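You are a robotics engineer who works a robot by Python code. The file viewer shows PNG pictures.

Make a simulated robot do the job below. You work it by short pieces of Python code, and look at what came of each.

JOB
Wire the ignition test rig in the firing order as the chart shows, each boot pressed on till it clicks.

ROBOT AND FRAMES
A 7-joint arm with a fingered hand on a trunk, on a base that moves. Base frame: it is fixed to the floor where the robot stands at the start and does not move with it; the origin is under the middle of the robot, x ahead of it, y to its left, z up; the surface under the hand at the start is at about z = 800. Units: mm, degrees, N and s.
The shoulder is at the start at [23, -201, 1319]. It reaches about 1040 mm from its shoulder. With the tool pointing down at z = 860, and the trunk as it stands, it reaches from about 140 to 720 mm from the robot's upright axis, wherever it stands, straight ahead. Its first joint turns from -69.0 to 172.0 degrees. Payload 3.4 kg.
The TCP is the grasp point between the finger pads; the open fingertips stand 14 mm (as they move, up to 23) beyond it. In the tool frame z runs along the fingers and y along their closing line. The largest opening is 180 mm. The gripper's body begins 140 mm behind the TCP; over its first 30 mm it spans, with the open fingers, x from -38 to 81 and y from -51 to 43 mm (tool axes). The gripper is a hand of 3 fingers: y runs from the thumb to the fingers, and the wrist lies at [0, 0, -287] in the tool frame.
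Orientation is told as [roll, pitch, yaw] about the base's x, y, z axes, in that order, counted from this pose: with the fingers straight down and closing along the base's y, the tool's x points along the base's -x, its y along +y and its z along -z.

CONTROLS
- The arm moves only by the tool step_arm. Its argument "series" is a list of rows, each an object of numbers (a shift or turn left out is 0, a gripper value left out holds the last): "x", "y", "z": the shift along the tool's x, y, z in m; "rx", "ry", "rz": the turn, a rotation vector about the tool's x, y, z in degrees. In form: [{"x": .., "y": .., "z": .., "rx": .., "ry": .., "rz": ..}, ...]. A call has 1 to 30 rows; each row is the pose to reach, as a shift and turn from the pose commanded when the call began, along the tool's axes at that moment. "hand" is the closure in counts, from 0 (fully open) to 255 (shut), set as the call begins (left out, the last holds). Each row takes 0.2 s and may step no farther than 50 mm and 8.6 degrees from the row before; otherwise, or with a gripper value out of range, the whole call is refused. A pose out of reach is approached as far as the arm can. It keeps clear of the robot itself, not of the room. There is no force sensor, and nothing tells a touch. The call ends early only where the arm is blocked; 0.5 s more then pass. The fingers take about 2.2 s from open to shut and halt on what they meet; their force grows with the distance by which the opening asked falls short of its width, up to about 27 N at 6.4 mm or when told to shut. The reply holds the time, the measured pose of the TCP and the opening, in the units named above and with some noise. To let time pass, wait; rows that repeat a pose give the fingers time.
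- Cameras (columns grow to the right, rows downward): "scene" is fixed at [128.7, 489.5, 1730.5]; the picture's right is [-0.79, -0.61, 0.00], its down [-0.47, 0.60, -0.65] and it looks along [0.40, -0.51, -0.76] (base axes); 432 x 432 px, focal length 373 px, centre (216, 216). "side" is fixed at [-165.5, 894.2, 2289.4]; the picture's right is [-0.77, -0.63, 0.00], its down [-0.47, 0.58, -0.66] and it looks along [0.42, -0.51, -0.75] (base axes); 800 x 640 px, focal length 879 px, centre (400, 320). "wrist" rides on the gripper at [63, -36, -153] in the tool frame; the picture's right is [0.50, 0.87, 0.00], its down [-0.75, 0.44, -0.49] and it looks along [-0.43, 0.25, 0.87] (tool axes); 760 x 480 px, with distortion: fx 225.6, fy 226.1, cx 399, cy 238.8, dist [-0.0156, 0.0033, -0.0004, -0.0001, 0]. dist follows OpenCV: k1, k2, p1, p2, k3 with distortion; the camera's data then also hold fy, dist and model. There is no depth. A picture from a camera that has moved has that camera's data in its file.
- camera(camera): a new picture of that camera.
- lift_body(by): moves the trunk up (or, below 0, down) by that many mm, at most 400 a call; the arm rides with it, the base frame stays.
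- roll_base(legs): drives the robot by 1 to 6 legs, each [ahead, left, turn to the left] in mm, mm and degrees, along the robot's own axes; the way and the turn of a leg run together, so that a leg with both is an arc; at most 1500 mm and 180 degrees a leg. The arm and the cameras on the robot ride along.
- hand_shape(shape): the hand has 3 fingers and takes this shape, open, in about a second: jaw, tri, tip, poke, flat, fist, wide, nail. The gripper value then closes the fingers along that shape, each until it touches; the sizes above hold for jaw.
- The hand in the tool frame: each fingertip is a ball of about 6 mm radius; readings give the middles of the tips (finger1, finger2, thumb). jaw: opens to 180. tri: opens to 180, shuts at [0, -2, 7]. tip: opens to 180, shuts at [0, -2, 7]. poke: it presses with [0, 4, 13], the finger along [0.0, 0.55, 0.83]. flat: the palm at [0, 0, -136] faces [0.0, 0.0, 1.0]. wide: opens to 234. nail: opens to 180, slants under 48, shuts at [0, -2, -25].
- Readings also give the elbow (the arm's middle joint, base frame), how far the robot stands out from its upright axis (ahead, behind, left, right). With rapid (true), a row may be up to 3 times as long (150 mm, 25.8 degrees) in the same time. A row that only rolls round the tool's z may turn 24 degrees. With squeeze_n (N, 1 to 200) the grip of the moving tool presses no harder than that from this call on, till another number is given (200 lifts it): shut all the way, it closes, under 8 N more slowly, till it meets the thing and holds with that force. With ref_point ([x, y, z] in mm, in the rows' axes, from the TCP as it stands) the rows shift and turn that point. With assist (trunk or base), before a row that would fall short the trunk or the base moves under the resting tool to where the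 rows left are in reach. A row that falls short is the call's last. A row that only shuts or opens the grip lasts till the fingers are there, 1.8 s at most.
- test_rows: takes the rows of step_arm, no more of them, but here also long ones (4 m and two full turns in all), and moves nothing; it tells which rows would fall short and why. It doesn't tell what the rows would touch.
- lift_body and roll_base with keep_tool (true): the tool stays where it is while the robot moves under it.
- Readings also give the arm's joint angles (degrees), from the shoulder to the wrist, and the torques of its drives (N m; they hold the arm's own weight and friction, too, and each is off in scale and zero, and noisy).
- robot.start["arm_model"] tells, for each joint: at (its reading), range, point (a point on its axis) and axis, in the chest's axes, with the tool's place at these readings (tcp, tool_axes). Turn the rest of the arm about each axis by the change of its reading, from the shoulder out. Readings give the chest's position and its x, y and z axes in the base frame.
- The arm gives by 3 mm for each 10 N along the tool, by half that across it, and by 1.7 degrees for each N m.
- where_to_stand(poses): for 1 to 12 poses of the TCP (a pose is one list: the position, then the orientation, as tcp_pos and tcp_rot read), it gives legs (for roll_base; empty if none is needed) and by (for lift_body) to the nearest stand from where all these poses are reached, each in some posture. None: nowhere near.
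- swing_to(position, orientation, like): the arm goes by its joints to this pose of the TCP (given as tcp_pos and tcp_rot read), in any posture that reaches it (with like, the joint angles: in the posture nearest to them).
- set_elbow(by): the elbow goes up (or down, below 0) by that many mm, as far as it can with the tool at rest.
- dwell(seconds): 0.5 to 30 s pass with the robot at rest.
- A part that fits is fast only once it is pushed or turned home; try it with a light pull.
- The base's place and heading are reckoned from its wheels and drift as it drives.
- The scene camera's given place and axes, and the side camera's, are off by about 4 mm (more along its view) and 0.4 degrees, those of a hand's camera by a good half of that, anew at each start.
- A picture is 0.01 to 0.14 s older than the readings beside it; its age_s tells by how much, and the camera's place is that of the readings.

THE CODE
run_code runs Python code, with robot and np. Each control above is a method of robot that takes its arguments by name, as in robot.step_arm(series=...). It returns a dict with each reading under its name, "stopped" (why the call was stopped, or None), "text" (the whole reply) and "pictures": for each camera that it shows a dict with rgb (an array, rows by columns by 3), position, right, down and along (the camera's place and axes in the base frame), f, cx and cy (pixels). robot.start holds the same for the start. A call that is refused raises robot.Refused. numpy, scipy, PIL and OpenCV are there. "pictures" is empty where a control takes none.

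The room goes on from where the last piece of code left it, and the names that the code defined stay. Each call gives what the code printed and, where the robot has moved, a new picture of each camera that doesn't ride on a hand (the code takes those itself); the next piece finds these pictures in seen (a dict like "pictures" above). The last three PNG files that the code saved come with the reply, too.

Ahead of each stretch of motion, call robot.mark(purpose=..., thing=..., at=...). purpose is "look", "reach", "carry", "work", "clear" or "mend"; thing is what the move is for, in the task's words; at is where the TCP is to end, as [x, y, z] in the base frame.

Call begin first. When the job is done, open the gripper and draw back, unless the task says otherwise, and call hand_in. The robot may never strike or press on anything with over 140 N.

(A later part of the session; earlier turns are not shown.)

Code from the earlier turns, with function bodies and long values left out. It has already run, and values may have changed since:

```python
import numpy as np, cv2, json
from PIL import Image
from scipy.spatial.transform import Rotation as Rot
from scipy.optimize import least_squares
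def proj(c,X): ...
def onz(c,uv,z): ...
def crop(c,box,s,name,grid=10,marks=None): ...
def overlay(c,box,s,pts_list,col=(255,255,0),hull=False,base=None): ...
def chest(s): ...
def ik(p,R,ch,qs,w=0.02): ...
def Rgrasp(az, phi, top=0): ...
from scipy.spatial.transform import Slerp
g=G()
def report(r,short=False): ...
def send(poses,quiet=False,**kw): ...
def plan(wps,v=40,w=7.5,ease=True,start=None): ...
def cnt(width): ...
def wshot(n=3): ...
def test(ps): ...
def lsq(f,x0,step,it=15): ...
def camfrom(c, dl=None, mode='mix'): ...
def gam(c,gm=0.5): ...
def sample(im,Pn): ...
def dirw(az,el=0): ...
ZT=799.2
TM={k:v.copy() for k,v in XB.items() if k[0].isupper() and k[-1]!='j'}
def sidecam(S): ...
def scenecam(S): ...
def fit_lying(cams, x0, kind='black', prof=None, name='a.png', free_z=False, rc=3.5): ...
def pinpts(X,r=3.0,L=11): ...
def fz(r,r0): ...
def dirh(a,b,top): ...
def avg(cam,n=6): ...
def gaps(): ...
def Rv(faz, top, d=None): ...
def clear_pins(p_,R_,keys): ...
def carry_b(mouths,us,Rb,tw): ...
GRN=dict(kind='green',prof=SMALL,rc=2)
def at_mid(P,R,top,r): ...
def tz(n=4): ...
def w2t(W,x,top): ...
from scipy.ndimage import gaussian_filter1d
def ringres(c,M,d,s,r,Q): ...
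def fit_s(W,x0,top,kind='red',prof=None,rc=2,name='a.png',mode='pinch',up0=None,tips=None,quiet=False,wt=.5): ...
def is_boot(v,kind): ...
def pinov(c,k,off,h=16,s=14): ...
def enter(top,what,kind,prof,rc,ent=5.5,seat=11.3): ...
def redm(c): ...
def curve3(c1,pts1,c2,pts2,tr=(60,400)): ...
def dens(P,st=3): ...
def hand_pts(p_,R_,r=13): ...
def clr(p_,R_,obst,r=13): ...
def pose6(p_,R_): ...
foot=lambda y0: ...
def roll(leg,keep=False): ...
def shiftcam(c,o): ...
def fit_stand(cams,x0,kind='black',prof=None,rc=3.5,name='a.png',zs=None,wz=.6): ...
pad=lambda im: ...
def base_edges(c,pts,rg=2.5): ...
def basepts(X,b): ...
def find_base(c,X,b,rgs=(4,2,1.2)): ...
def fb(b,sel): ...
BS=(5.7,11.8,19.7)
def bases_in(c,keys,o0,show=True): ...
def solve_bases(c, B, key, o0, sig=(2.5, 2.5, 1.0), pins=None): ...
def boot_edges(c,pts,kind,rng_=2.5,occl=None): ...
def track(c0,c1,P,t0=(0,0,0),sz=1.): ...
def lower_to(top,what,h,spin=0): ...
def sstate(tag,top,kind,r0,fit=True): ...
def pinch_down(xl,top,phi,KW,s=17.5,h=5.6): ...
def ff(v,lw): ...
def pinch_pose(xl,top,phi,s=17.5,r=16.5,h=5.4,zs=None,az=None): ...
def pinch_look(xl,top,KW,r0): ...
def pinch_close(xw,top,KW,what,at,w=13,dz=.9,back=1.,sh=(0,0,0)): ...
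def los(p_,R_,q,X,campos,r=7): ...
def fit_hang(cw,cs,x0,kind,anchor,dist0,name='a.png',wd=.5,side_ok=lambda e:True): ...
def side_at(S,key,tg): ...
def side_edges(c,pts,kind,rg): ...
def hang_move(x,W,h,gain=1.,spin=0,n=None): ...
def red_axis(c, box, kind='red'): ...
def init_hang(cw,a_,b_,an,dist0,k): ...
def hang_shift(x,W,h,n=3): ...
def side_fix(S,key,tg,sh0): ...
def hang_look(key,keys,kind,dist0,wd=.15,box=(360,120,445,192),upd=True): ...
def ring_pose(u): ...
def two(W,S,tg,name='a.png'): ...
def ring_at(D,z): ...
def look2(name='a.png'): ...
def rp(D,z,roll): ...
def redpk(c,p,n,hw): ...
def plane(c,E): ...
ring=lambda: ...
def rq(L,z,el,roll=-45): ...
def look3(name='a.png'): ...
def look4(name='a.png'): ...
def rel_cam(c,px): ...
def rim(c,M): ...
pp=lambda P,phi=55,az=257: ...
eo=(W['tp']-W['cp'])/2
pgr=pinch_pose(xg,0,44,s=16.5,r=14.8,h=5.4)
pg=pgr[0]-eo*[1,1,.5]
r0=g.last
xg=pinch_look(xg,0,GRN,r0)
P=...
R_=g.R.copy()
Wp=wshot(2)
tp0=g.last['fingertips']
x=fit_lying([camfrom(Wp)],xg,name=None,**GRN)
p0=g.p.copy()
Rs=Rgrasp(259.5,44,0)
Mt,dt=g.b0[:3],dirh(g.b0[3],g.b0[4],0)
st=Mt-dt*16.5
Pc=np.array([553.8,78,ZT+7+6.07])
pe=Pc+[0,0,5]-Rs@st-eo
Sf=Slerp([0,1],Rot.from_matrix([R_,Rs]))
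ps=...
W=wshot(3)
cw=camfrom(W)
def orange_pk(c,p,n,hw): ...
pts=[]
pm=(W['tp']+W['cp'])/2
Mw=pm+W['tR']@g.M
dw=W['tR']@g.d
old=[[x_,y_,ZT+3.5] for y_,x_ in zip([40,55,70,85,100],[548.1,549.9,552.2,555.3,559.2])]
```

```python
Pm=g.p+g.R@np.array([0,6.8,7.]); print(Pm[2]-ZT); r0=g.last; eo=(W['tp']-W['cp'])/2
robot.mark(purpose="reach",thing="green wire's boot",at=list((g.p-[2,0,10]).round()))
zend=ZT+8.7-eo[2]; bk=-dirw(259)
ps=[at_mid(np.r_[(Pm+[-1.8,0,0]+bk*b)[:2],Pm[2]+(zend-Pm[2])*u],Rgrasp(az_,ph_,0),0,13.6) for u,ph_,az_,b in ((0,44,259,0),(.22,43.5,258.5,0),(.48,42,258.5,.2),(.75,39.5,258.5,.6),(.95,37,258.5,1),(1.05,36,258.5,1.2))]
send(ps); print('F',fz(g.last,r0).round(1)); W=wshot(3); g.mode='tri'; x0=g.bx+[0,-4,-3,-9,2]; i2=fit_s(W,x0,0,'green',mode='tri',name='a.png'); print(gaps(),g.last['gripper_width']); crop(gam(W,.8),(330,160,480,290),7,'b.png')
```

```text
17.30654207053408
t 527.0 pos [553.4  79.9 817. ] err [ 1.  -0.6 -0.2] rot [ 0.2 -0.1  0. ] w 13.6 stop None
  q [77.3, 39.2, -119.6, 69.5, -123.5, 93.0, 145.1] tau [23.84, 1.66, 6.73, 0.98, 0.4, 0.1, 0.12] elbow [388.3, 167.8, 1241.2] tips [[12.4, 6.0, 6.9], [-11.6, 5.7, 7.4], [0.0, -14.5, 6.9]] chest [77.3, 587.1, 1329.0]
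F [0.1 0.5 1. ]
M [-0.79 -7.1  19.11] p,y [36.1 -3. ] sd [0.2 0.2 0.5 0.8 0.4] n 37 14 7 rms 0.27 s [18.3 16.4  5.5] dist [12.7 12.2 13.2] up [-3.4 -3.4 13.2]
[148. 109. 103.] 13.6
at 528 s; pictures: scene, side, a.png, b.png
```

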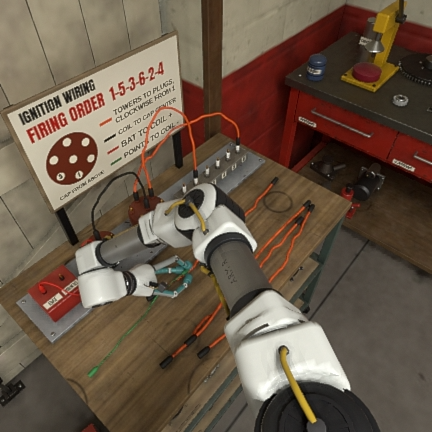

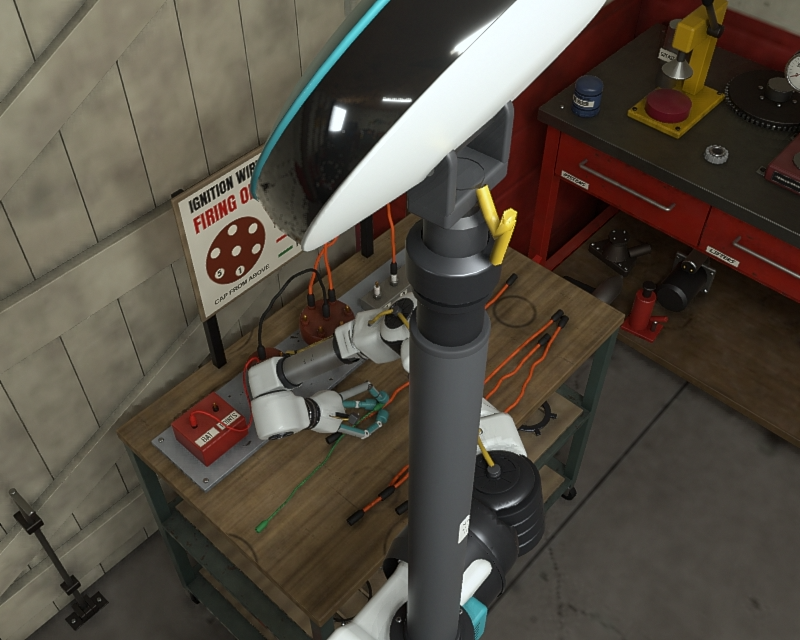

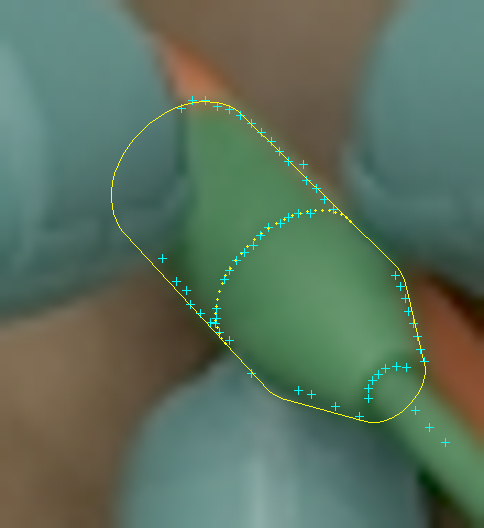

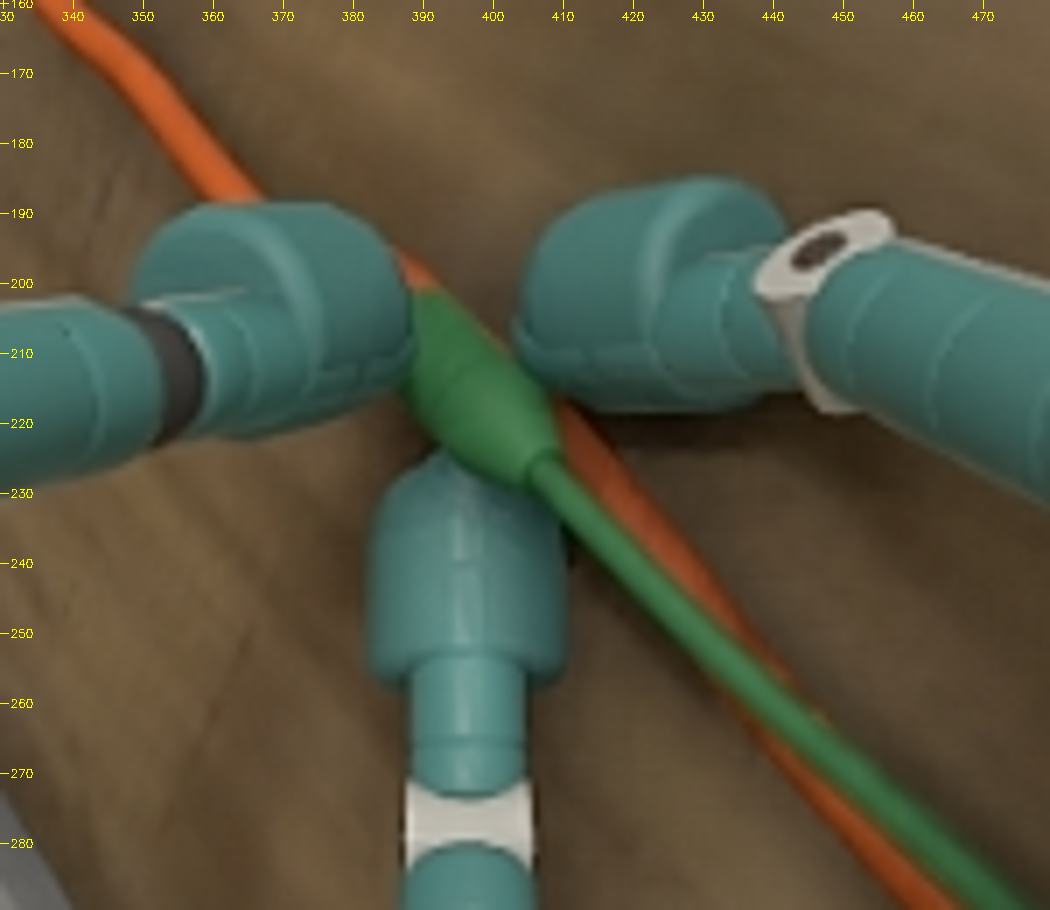

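```python
p0=g.p.copy(); R_=g.R.copy(); send([(p0-[0,0,.7],R_)]*2,hand=255,squeeze_n=8,quiet=True); print(g.last['gripper_width'])
robot.mark(purpose="carry",thing="green wire's boot",at=list((TM['CN']+[0,0,10]).round()))
send([(p0+[dx,dy,z],Rgrasp(258.5-da,36+dp,0)) for dx,dy,z,dp,da in ((0,0,2,0,0),(0,0,8,0,0),(2,2,20,3,0),(6,5,36,8,1),(12,9,52,14,2))]); W=wshot(3); i2=fit_s(W,g.bx+[0,-.5,0,0,0],0,'green',mode='tri',name='a.png'); print(gaps(),g.last['gripper_width'])
tg=TM['CN']+[.7,-4.6,0]; qn=np.array(g.last['joint angles']); ch=chest(g.last); g.ob['CP']=(dens(np.array([TM['CP']+[0,-4,-10],TM['CP']+[0,-4,16],TM['CP']+[3,5,45]])),6)
for th in (200,215,230,245,260):
    Rn=Rv(th,0); pe=tg-[0,0,14]-Rn@g.M; q,e=ik(pe,Rn,ch,qn); print(th,pe.round(),q.round(),round(e,1),clr(pe,Rn,{k:g.ob[k] for k in('K','HT','CP')},13),clear_pins(pe,Rn,['T5','T3','T1']),hand_pts(pe,Rn,13)[:,2].min().round())
```

```text
11.8
t 531.6 pos [566.7  90.3 870.3] err [2.3 0.8 1.1] rot [ 0.1 -0.2  0.2] w 11.1 stop None
  q [84.8, 49.8, -114.0, 78.4, -116.9, 90.3, 139.0] tau [23.55, 0.05, 8.09, 1.31, 0.46, 0.19, 0.13] elbow [355.9, 115.6, 1289.5] tips [[8.6, 4.7, 6.2], [-8.4, 5.1, 6.0], [0.1, -10.7, 6.5]] chest [77.4, 586.8, 1329.4]
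M [-1.41 -3.49 18.01] p,y [13.8 -3.8] sd [0.3 0.2 0.8 0.7 0.5] n 21 14 6 rms 0.27 s [14.1 13.2  9.5] dist [10.4  9.6  9.8] up [-5.1 -5.5  9.8]
[116. 130. 114.] 11.1
200 [741. 159. 927.] [ 77.  54. -89.  53. -81.  66. 154.] 0.0 {'K': (-5.5, 'p'), 'HT': (8.2, '1'), 'CP': (10.4, '1')} (65.9, 'f2', 'T3') 917.0
215 [741. 159. 927.] [ 76.  51. -87.  46. -78.  70. 135.] 0.0 {'K': (-12.3, 'p'), 'HT': (14.0, '1'), 'CP': (13.5, '1')} (64.7, 'th', 'T5') 917.0
230 [741. 159. 927.] [ 76.  48. -85.  39. -77.  76. 116.] 0.0 {'K': (-15.5, 'p'), 'HT': (15.4, '2'), 'CP': (18.7, '1')} (54.2, 'th', 'T5') 917.0
245 [741. 158. 927.] [ 76.  43. -83.  29. -78.  81.  97.] 0.0 {'K': (-24.2, 'p'), 'HT': (9.6, '2'), 'CP': (25.0, '1')} (46.4, 'th', 'T5') 917.0
260 [742. 158. 927.] [ 77.  36. -83.  16. -80.  86.  77.] 0.1 {'K': (-29.7, 'p'), 'HT': (3.0, '2'), 'CP': (31.6, '1')} (43.7, 'th', 'T5') 917.0
at 532 s; pictures: scene, side, a.png
```

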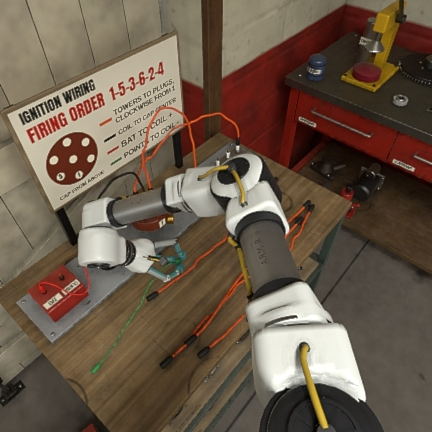

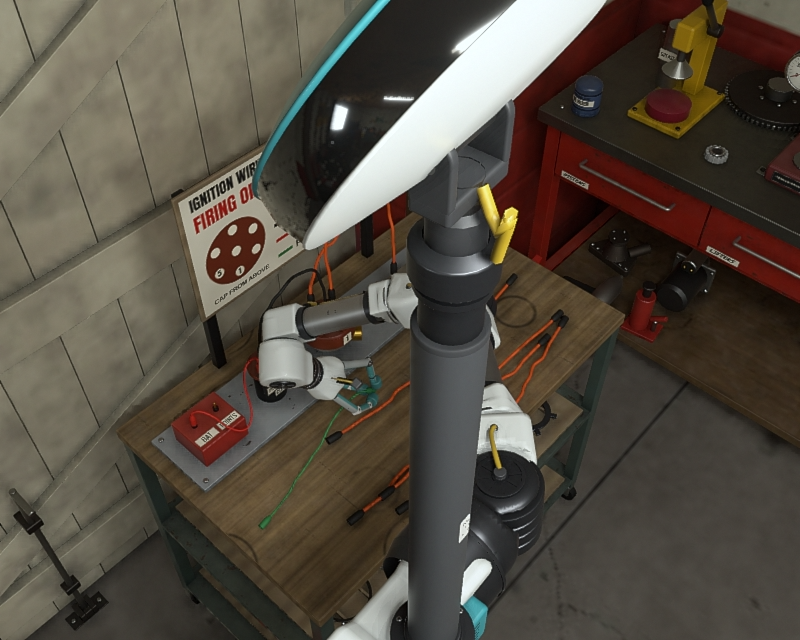

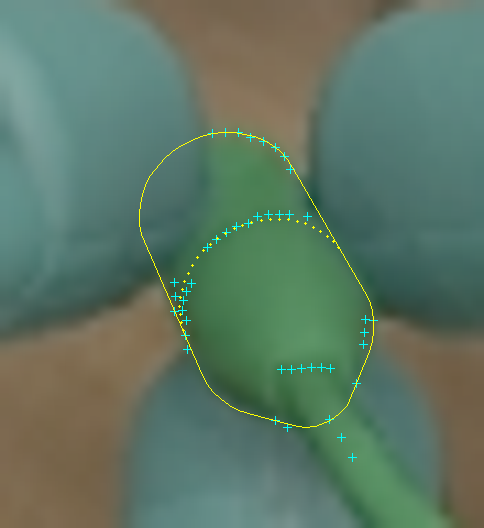

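```python
g.tgt=tg; Rn=Rv(197,0); Ra=g.R.copy(); mo=g.p+Ra@g.M; tw=np.degrees(Rot.from_matrix(Ra.T@Rn).as_rotvec()[2]); T=tg+[-14,0,24]
ps=plan(carry_b([mo+[30,16,34],np.array([675,140,940.]),T],[.3,.78,1],Rn,tw),24,7); print(tw,[min(v[0] for v in clr(*a,{k:g.ob[k] for k in('K','HT','CP')},11).values()) for a in ps]); r=test(ps)
if 'every row' in r['text']:
    send(ps); W=wshot(5); cw=camfrom(W); i2=fit_s(W,g.bx,0,'green',mode='tri',name=None); print(gaps()); B,ims=bases_in(cw,['CN','PTS'],tg-TM['CN']); Image.fromarray(W['rgb']).resize((1520,960),Image.BICUBIC).save('b.png')
    Image.fromarray(np.hstack([i2]+[np.pad(i,((0,528-256),(0,0),(0,0))) for i in ims])).save('a.png')
```

```text
58.34763352975155 [114.5, 116.1, 114.4, 109.3, 100.7, 89.7, 75.8, 62.3, 49.5, 38.1, 25.7, 12.9, 6.1, 3.1]
every row is in reach
fingertips at the last pose, as now bent (base frame): [[731.0, 170.0, 961.0], [736.0, 155.0, 960.0], [719.0, 158.0, 956.0]]
t 534.8 pos [729.  158.8 962.8] err [ 2.  -0.3 -1.7] rot [-0.1 -0.1  0.3] w 11.1 stop None
  q [82.2, 57.9, -91.3, 61.2, -82.4, 68.2, 162.7] tau [22.94, 3.03, 9.44, 1.9, 1.31, -0.33, 0.16] elbow [316.4, 77.9, 1296.9] tips [[8.6, 4.7, 6.2], [-6.7, 4.9, 5.7], [0.1, -10.7, 6.5]] chest [77.6, 584.9, 1329.8]
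M [-1.24 -3.85 17.2 ] p,y [13.8 -5.4] sd [0.3 0.2 0.8 0.7 0.5] n 19 12 7 rms 0.27 s [13.6 12.7  8.8] dist [10.3  8.8  9.2] up [-5.7 -5.8  9.2]
[106. 134. 120.]
  CN [-1.78 -0.33] 21;  PTS [-1.22  1.13] 50;
at 535 s; pictures: scene, side, b.png, a.png
```

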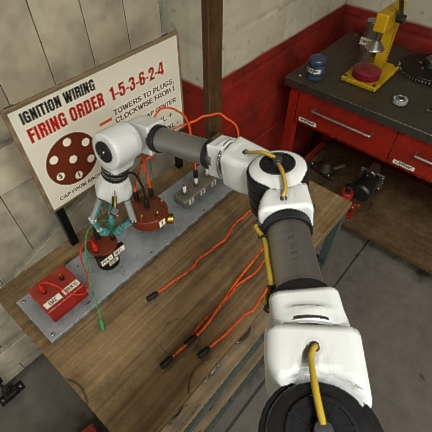

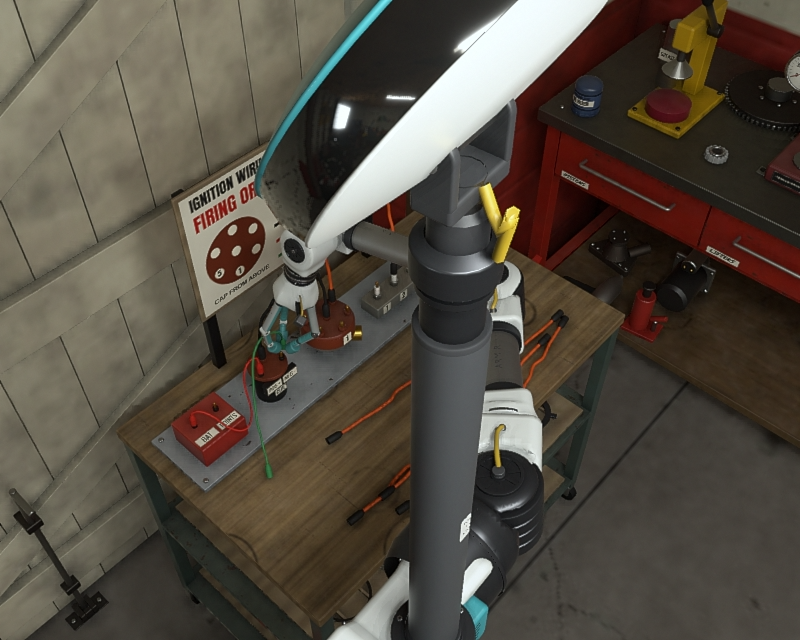

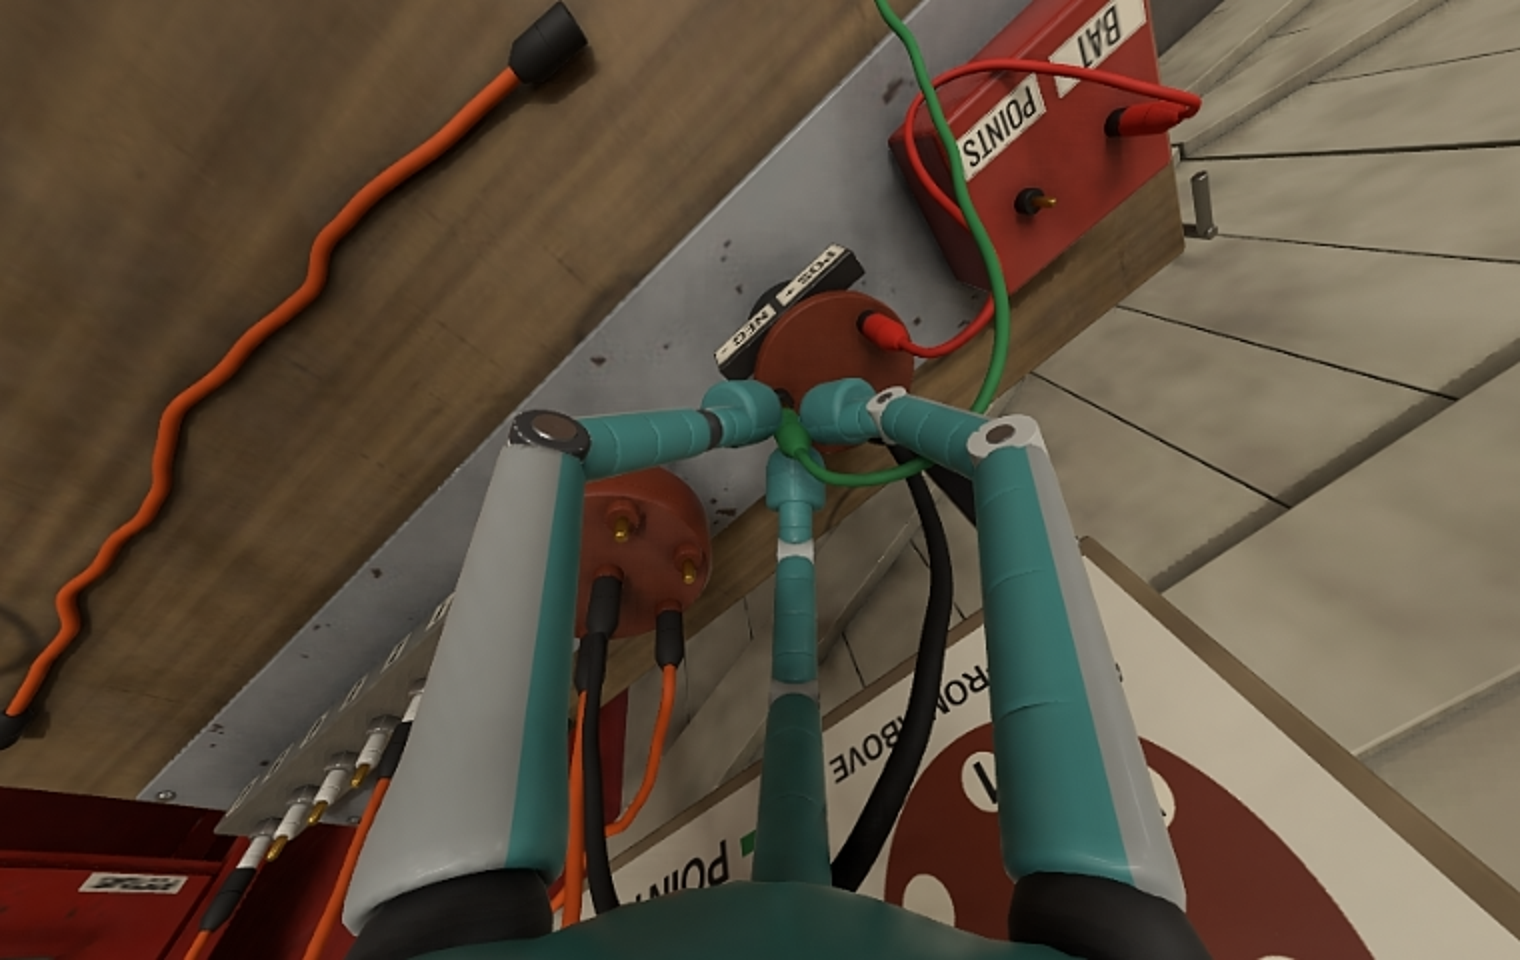

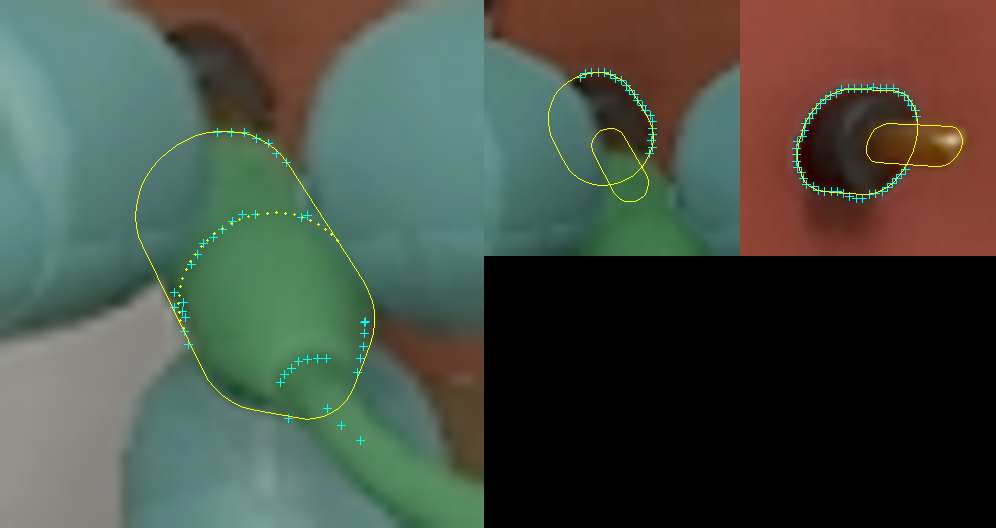

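```python
o,hd=solve_bases(cw,B,'CN',tg-TM['CN'],sig=(2,2,.6)); g.tgt=TM['CN']+o; g.mo=(W['tp']+W['cp'])/2+W['tR']@g.M; print(o.round(2),hd,(g.mo-g.tgt).round(2),(W['tR']@g.d).round(3))
# landmarks for tracking: rim and label of the coil, the red boot
cc_=np.array([757.,186,903]); pts=[]
for yy in np.arange(148,230,1.2):
    for zz in np.arange(878,903,1.2): pts.append([706+(yy-190)*.05,yy,zz])
g.c0=cw; g.tg0=g.tgt.copy()
def patch_track(c0,c1,X,half=9):
    q0_=proj(c0,X); us=np.mgrid[-half:half+.1:.7,-half:half+.1:.7].reshape(2,-1).T+q0_; P=np.array([onz(c0,u,X[2]) for u in us]); gr=lambda c:cv2.GaussianBlur(c['rgb'].astype(np.float32),(0,0),.7)
    I0,I1=gr(c0),gr(c1); v0=sample(I0,us); q1=proj(c1,P); teal=lambda v:(v[:,1]>v[:,0]+4); ok=~teal(v0)&~teal(sample(I1,q1))
    if ok.mean()<.6: return None
    nz=lambda v:((v-v.mean(0))/v.std()).ravel(); a0=nz(v0[ok]); f=lambda s:nz(sample(I1,q1[ok]+s))-a0
    b=min((np.sum(f(np.array([dx,dy]))**2),dx,dy) for dx in range(-3,4) for dy in range(-3,4)); s,r_=lsq(f,np.array(b[1:],float),np.array([.1,.1]),8); return proj(c1,X)+s,np.sqrt(np.mean(r_**2))
def lm_shift(c0,c1,Xs,sz=.7):
    ob=[(X,patch_track(c0,c1,X)) for X in Xs]; ob=[(X,o[0],o[1]) for X,o in ob if o is not None and o[1]<.5]
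    s=least_squares(lambda t:np.r_[np.concatenate([(proj(c1,X+t)-u)/.25 for X,u,_ in ob]),t[2]/sz],np.zeros(3),loss='soft_l1'); print('landmarks',len(ob),s.x.round(2),np.round([e for _,_,e in ob],2),np.abs(s.fun[:-1]).max().round(1)); return s.x
LM=[TM['CP']+o+[0,0,-8],TM['PTS']+o+[0,0,-12],TM['T5']+o+[0,0,-6],TM['T3']+o+[0,0,-6],onz(cw,(418,128),900),onz(cw,(366,178),900),onz(cw,(392,157),900)]
lower_to(0,"green wire's boot",6.5); report(g.last)
W=wshot(5); cw=camfrom(W); i2=fit_s(W,g.bx,0,'green',mode='tri',name=None); g.tgt=g.tg0+lm_shift(g.c0,cw,LM); g.mo=(W['tp']+W['cp'])/2+W['tR']@g.M; print((g.mo-g.tgt).round(2),(W['tR']@g.d).round(3),gaps())
box=(372,186,416,234); Image.fromarray(np.hstack([i2,overlay(cw,box,11,[basepts(g.tgt,BS),pinpts(g.tgt,2.1,11)],hull=True,base=crop(gam(W,.6),box,11,None,grid=0))])).save('a.png')
```

```text
[-0.68 -5.61 -0.2 ] -0.3762581754761547 [-12.13   0.79  24.03] [ 0.011 -0.028 -1.   ]
t 536.1 pos [741.3 158.9 946. ] err [ 2.   1.1 -1. ] rot [-0.1 -0.4  0.2] w 11.1 stop None
  q [80.1, 55.1, -90.7, 55.3, -80.0, 67.7, 158.8] tau [23.94, 3.02, 8.63, 1.51, 1.2, -0.33, 0.12] elbow [327.9, 88.8, 1285.0] tips [[6.4, 4.3, 6.2], [-6.7, 4.9, 5.7], [0.1, -10.7, 6.5]] chest [77.7, 585.0, 1329.8]
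M [-1.48 -3.67 17.63] p,y [13.4 -6.2] sd [0.3 0.2 0.8 0.7 0.5] n 22 11 4 rms 0.29 s [13.7 12.9  9.3] dist [8.2 8.7 9.4] up [-5.1 -5.6  9.4]
landmarks 7 [ 0.05  0.37 -0.48] [0.11 0.12 0.26 0.15 0.19 0.15 0.21] 3.2
[0.36 0.19 6.95] [ 0.017 -0.013 -1.   ] [102. 133. 125.]
at 536 s; pictures: scene, side, a.png
```

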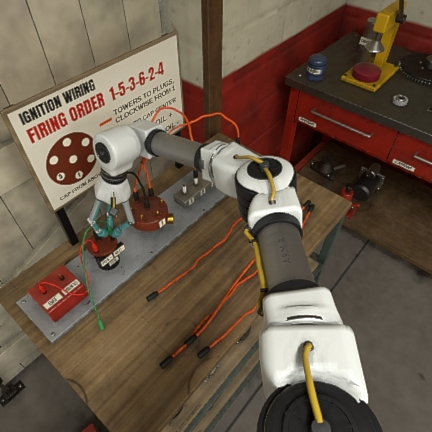

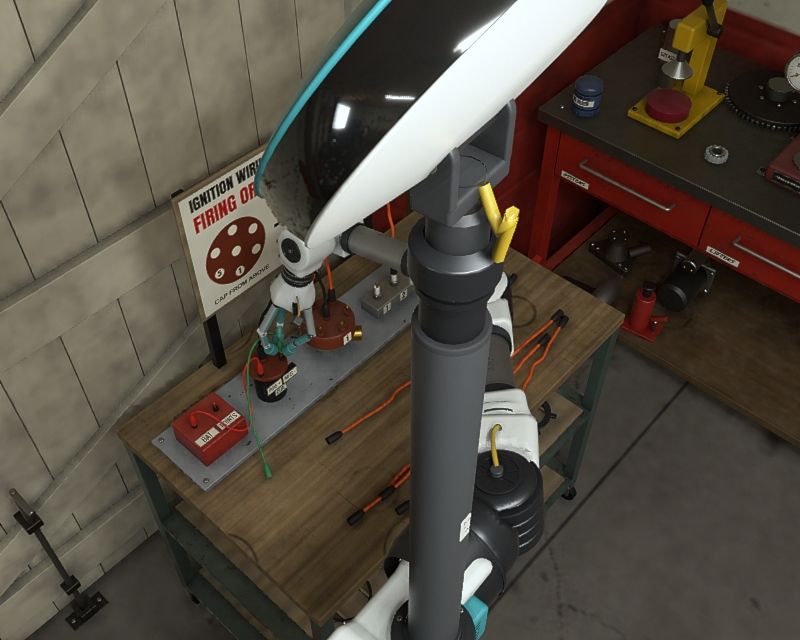

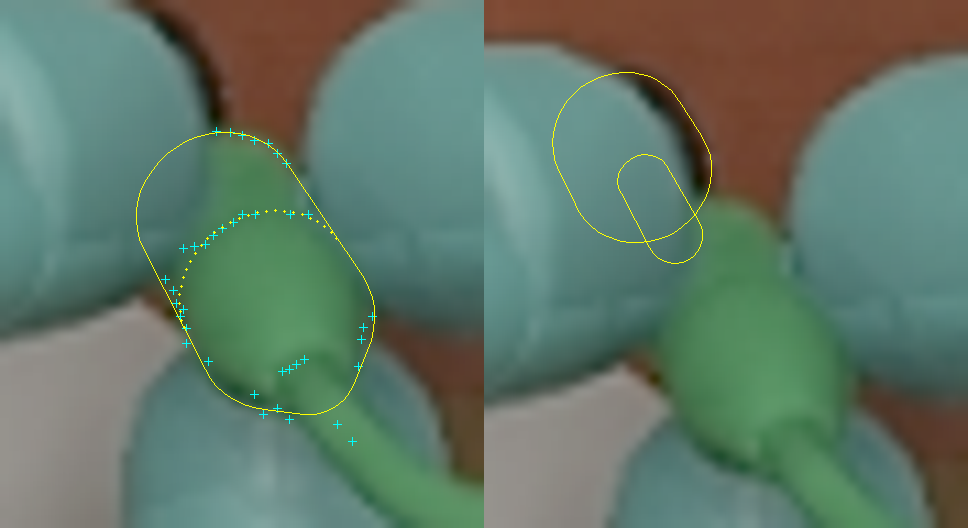

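```python
R_=g.R.copy(); g.RA=R_; g.pA=g.p+(g.tgt-g.mo); robot.mark(purpose="work",thing="green wire's boot",at=list((g.pA-[0,0,11]).round()))
send([(g.pA+[0,0,z],R_) for z in (5.3,3.8)],quiet=True); g.r0=g.last
send([(g.pA-[0,0,z],R_) for z in (-1.5,.8,3,5.5)]); print('F',fz(g.last,g.r0).round(1))
def st2(tag):
    W=wshot(4); cw=camfrom(W); im=fit_s(W,g.bx,g.top,'green',mode='tri',name=None); t=g.tg0+lm_shift(g.c0,cw,LM,1.5); mo=(W['tp']+W['cp'])/2+W['tR']@g.M; print(tag,'mouth',(mo-t).round(1),'err',(W['tp']-W['cp']).round(1),'w',g.last['gripper_width']); Image.fromarray(im).save('a.png'); return W
W=st2('in')
```

```text
t 538.0 pos [740.4 157.6 936. ] err [ 1.5 -0.   1.4] rot [ 0.2 -0.1  0.3] w 11.3 stop None
  q [78.9, 54.5, -91.3, 54.1, -78.9, 66.2, 157.8] tau [20.71, 2.3, 7.36, 1.75, 0.95, -0.05, 0.09] elbow [330.3, 94.0, 1285.6] tips [[6.4, 4.3, 6.2], [-7.3, 6.0, 5.9], [0.1, -10.7, 6.5]] chest [75.8, 584.7, 1333.5]
F [-0.  -0.7  4.3]
M [-1.8  -3.04 17.64] p,y [12.9 -6.2] sd [0.3 0.3 0.8 1.1 0.5] n 18 13 6 rms 0.28 s [13.6 12.8  9.3] dist [ 8.2  9.3 10. ] up [-4.6 -6.2  9.9]
landmarks 7 [ 0.17 -0.2  -1.42] [0.13 0.15 0.23 0.12 0.17 0.11 0.16] 3.6
in mouth [ 0.2  0.  -3.2] err [ 1.5 -0.   1.4] w 11.3
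at 538 s; pictures: scene, side, a.png
```

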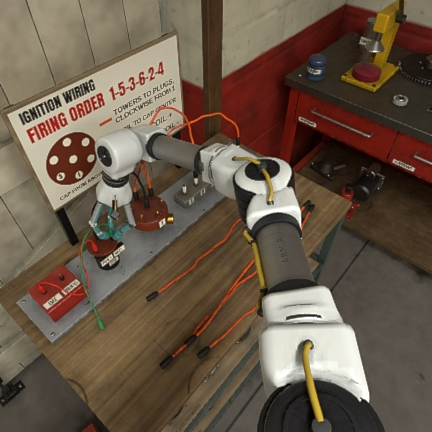

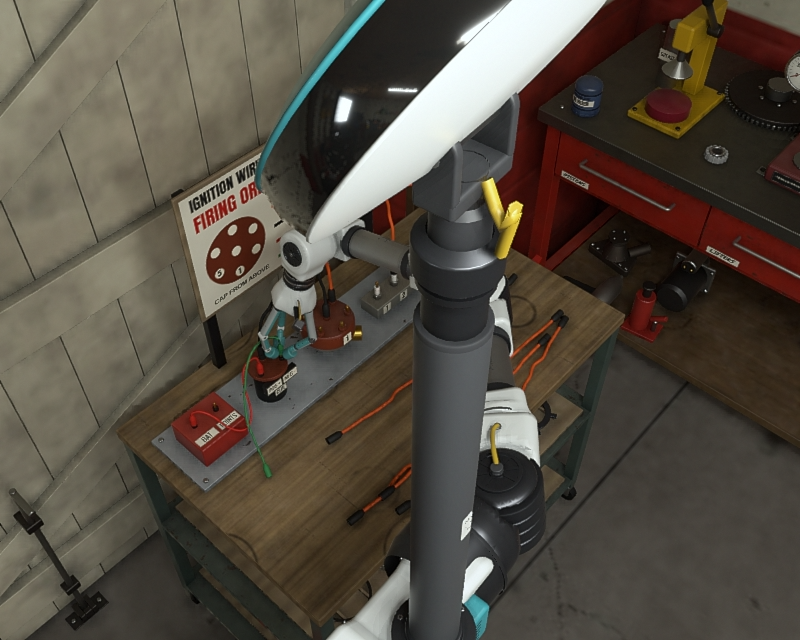

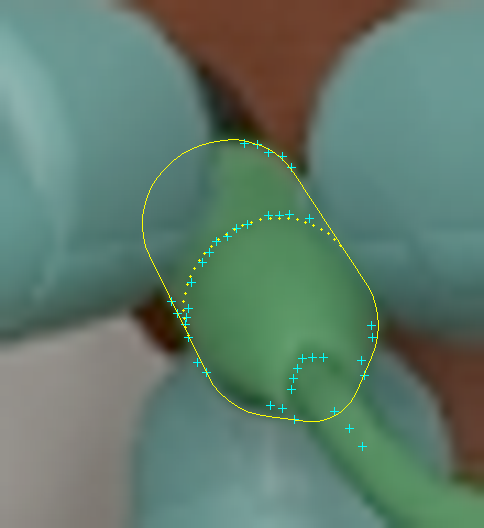

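```python
send([(g.pA-[0,0,z],R_) for z in (6,8.5,12,15.5,19,22)],hand=255,squeeze_n=20); print('F',fz(g.last,g.r0).round(1)); W=st2('home')
```

```text
t 539.9 pos [739.2 157.6 925.9] err [ 0.3 -0.   7.8] rot [ 0.4 -0.2  0.2] w 12.6 stop None
  q [77.5, 54.0, -91.2, 52.9, -78.4, 65.1, 156.9] tau [16.16, 2.03, 5.33, 2.01, 0.39, -0.12, 0.09] elbow [330.2, 97.3, 1278.0] tips [[6.1, 5.8, 5.5], [-5.1, 6.0, 5.0], [0.4, -9.2, 5.7]] chest [75.0, 585.8, 1334.6]
F [-1.6 -1.2 11.2]
M [-0.71 -2.47 13.06] p,y [14.9 -7.2] sd [0.3 0.3 0.9 1.  0.5] n 15 13 3 rms 0.22 s [10.2  9.3  5.5] dist [8.2 8.3 8.4] up [-6.  -6.1  8.4]
landmarks 7 [-0.04  0.14 -2.91] [0.13 0.16 0.23 0.14 0.15 0.1  0.14] 3.8
home mouth [ -0.9   0.1 -10.4] err [ 0.3 -0.   7.8] w 12.6
at 540 s; pictures: scene, side, a.png
```

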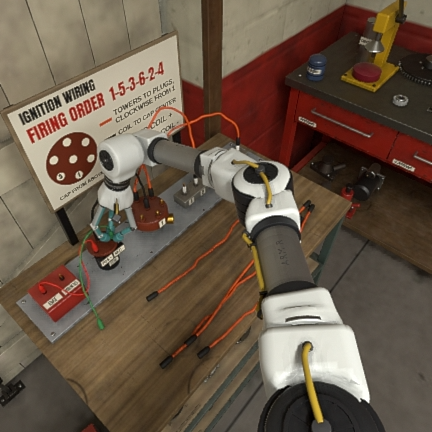

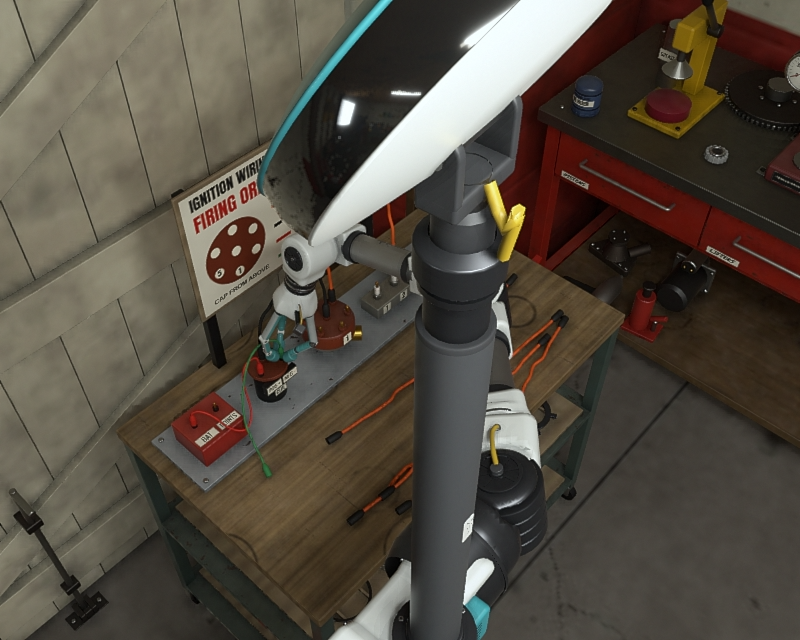

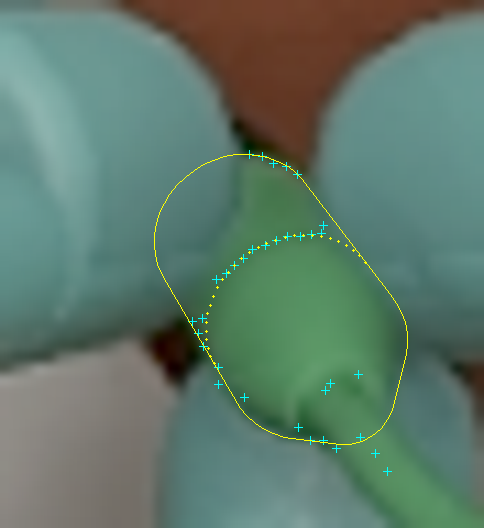

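```python
pn=np.array([g.p[0],g.p[1],926.0]); send([(pn-[0,0,4],R_),(pn,R_),(pn+[0,0,2.6],R_),(pn+[0,0,5],R_)]); print('F',fz(g.last,g.r0).round(1)); W=st2('pull')
S=avg('side',12); cw=camfrom(W); Image.fromarray(W['rgb']).resize((1520,960),Image.BICUBIC).save('b.png'); crop(gam(S,.8),(170,320,330,500),7,'c.png')
```

```text
t 541.0 pos [740.1 158.4 927.4] err [ 1.2  0.8 -3.6] rot [0.  0.2 0.3] w 12.1 stop None
  q [78.1, 54.3, -91.3, 53.7, -78.9, 65.9, 157.6] tau [29.84, 4.95, 10.78, 2.02, 2.24, -0.31, 0.14] elbow [330.1, 93.6, 1282.1] tips [[6.1, 5.8, 5.5], [-6.2, 7.2, 6.2], [0.2, -9.3, 5.7]] chest [77.7, 583.7, 1333.6]
F [ 1.6  0.2 -8.2]
M [ 0.39 -8.98 18.4 ] p,y [36.2  3.8] sd [0.6 1.  0.6 3.7 2. ] n 13 10 2 rms 0.32 s [18.7 19.8 10. ] dist [8.2 7.9 7.8] up [-4.3 -5.8  7.8]
landmarks 7 [0.07 0.42 1.55] [0.12 0.15 0.26 0.14 0.16 0.1  0.14] 4.0
pull mouth [ -6.    0.2 -14.2] err [ 1.2  0.8 -3.6] w 12.1
at 541 s; pictures: scene, side, a.png, b.png, c.png
```

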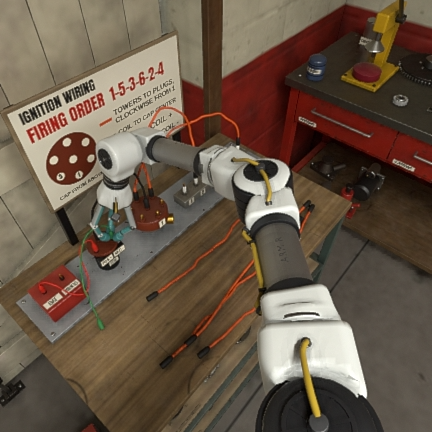

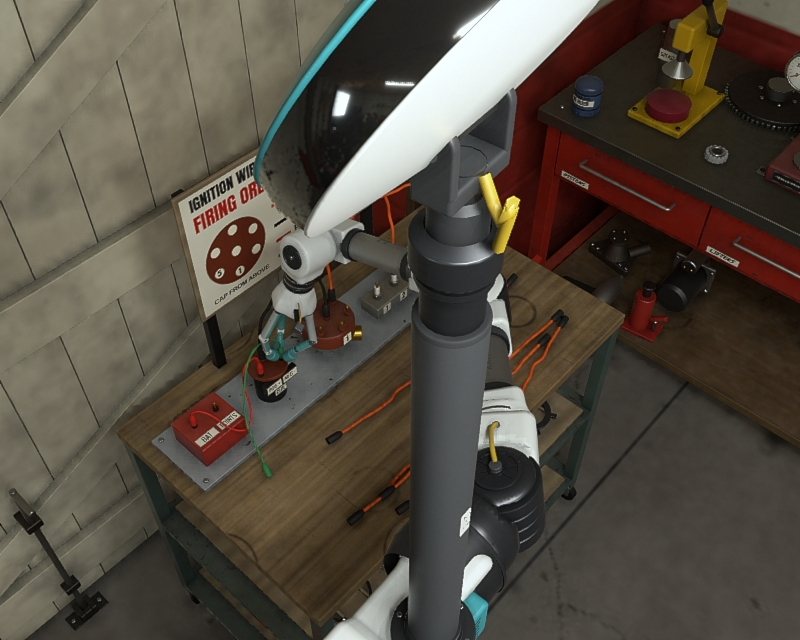

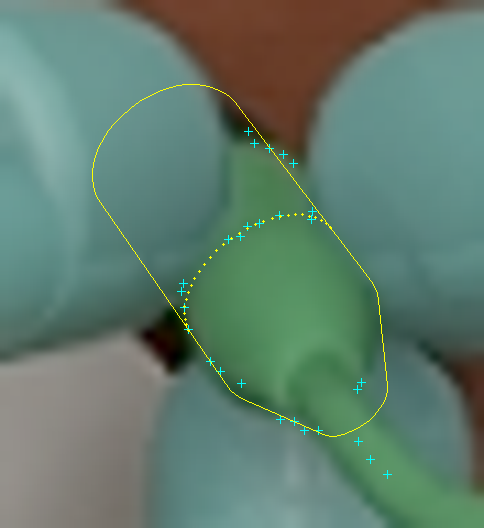

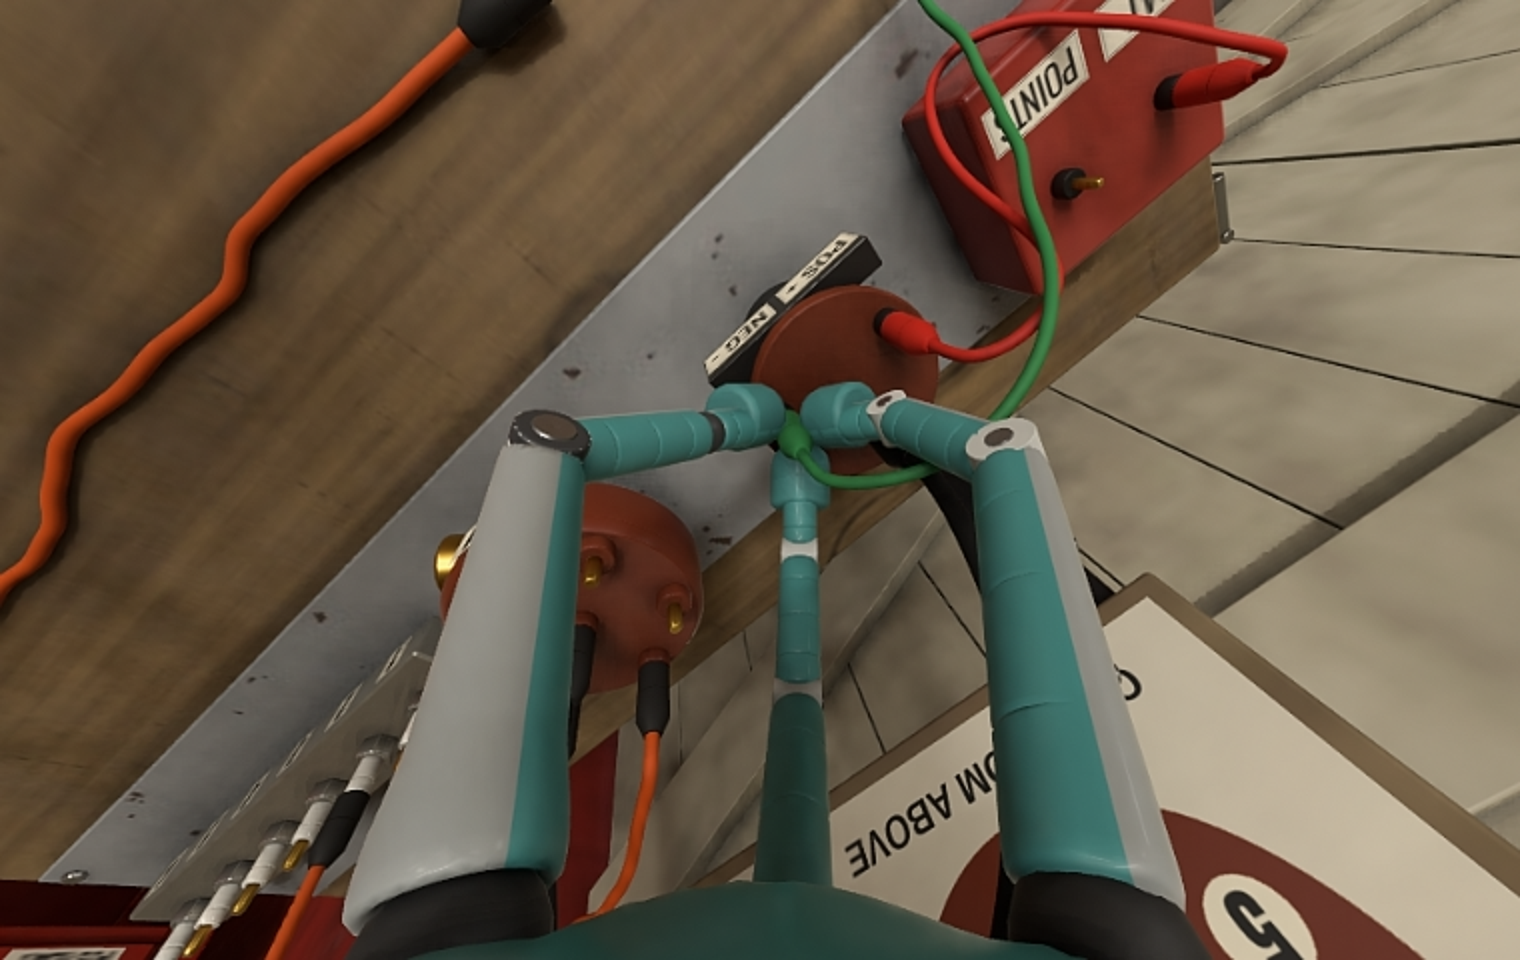

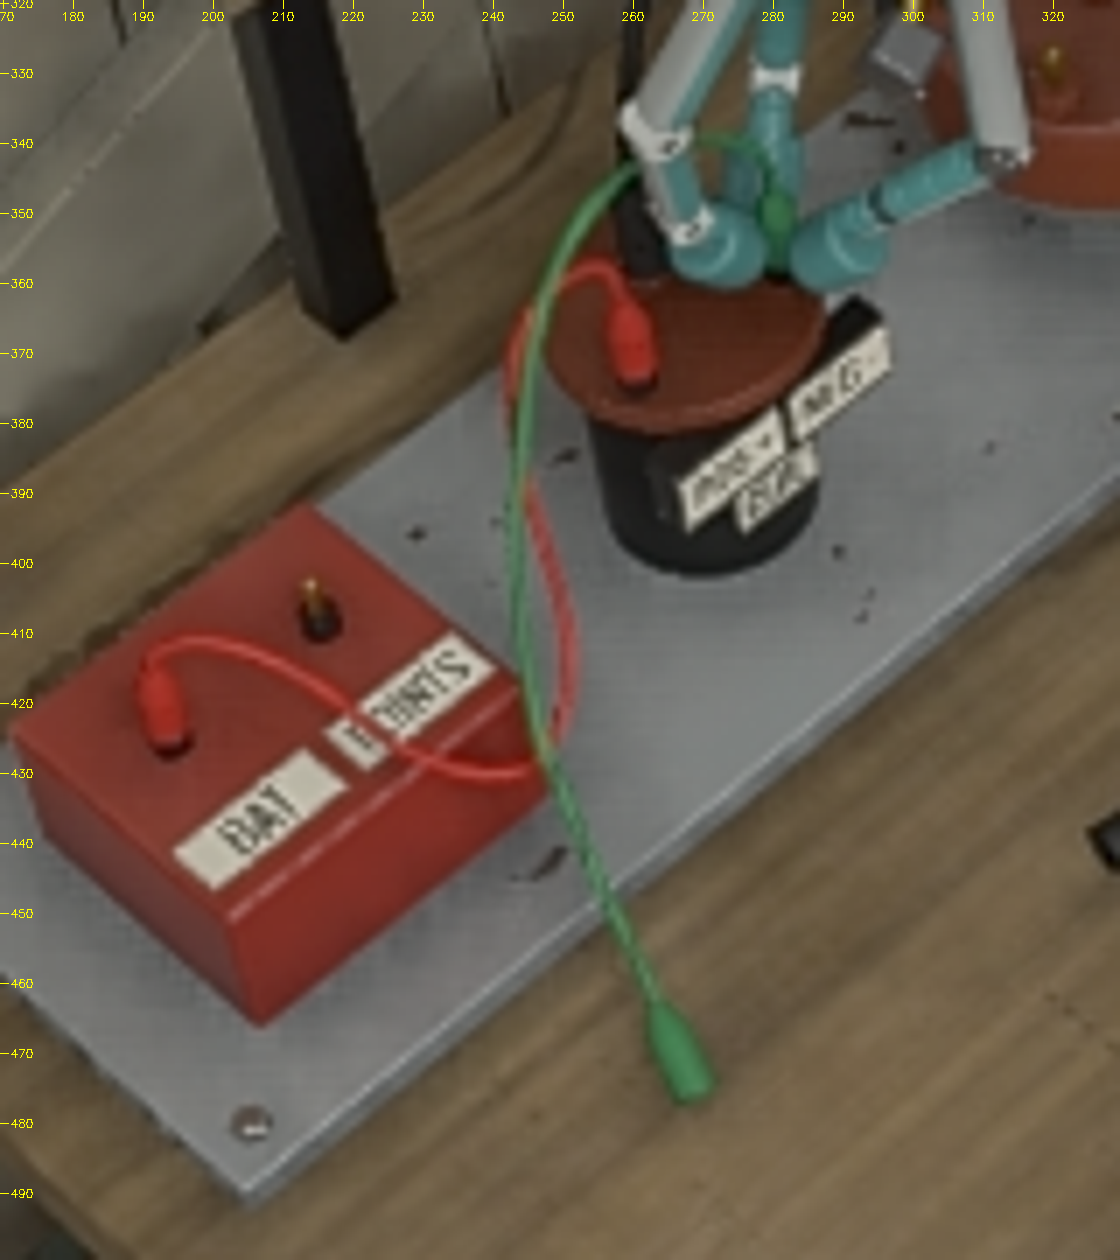

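```python
g.done.append('CN'); Sc=avg('scene',16); S=avg('side',20); cs=sidecam(S); cs['cx']+=-1.75; cs['cy']+=2.14; cc=rel_cam(scenecam(Sc),proj(scenecam(Sc),g.tgt)+(np.array([94.5,247.2])-proj(scenecam(Sc),TM['CP']+[.6,-5,0])))
m_=onz(cs,(268.3,474.5),ZT+6); print(m_, onz(cs,(263.5,463),ZT+6),onz(cs,(263.5,463),ZT+16))
for el in (-5,-25): x=fit_stand([cs,cc],np.r_[m_,158,el],**GRN,name='a.png')
crop(gam(Sc,.8),(20,225,140,345),9,'c.png')
```

```text
[618.0987771 335.2453457 805.2      ] [644.24878005 322.38935804 805.2       ] [638.79634565 326.24529382 815.2       ]
mouth [617.7 334.9 805.3] az,el [155.    3.1] tail [642.5 323.4 803.8] [28, 22]
mouth [617.  335.3 805.3] az,el [155.4  -1.4] tail [641.9 323.9 805.9] [28, 22]
at 541 s; pictures: a.png, c.png
```

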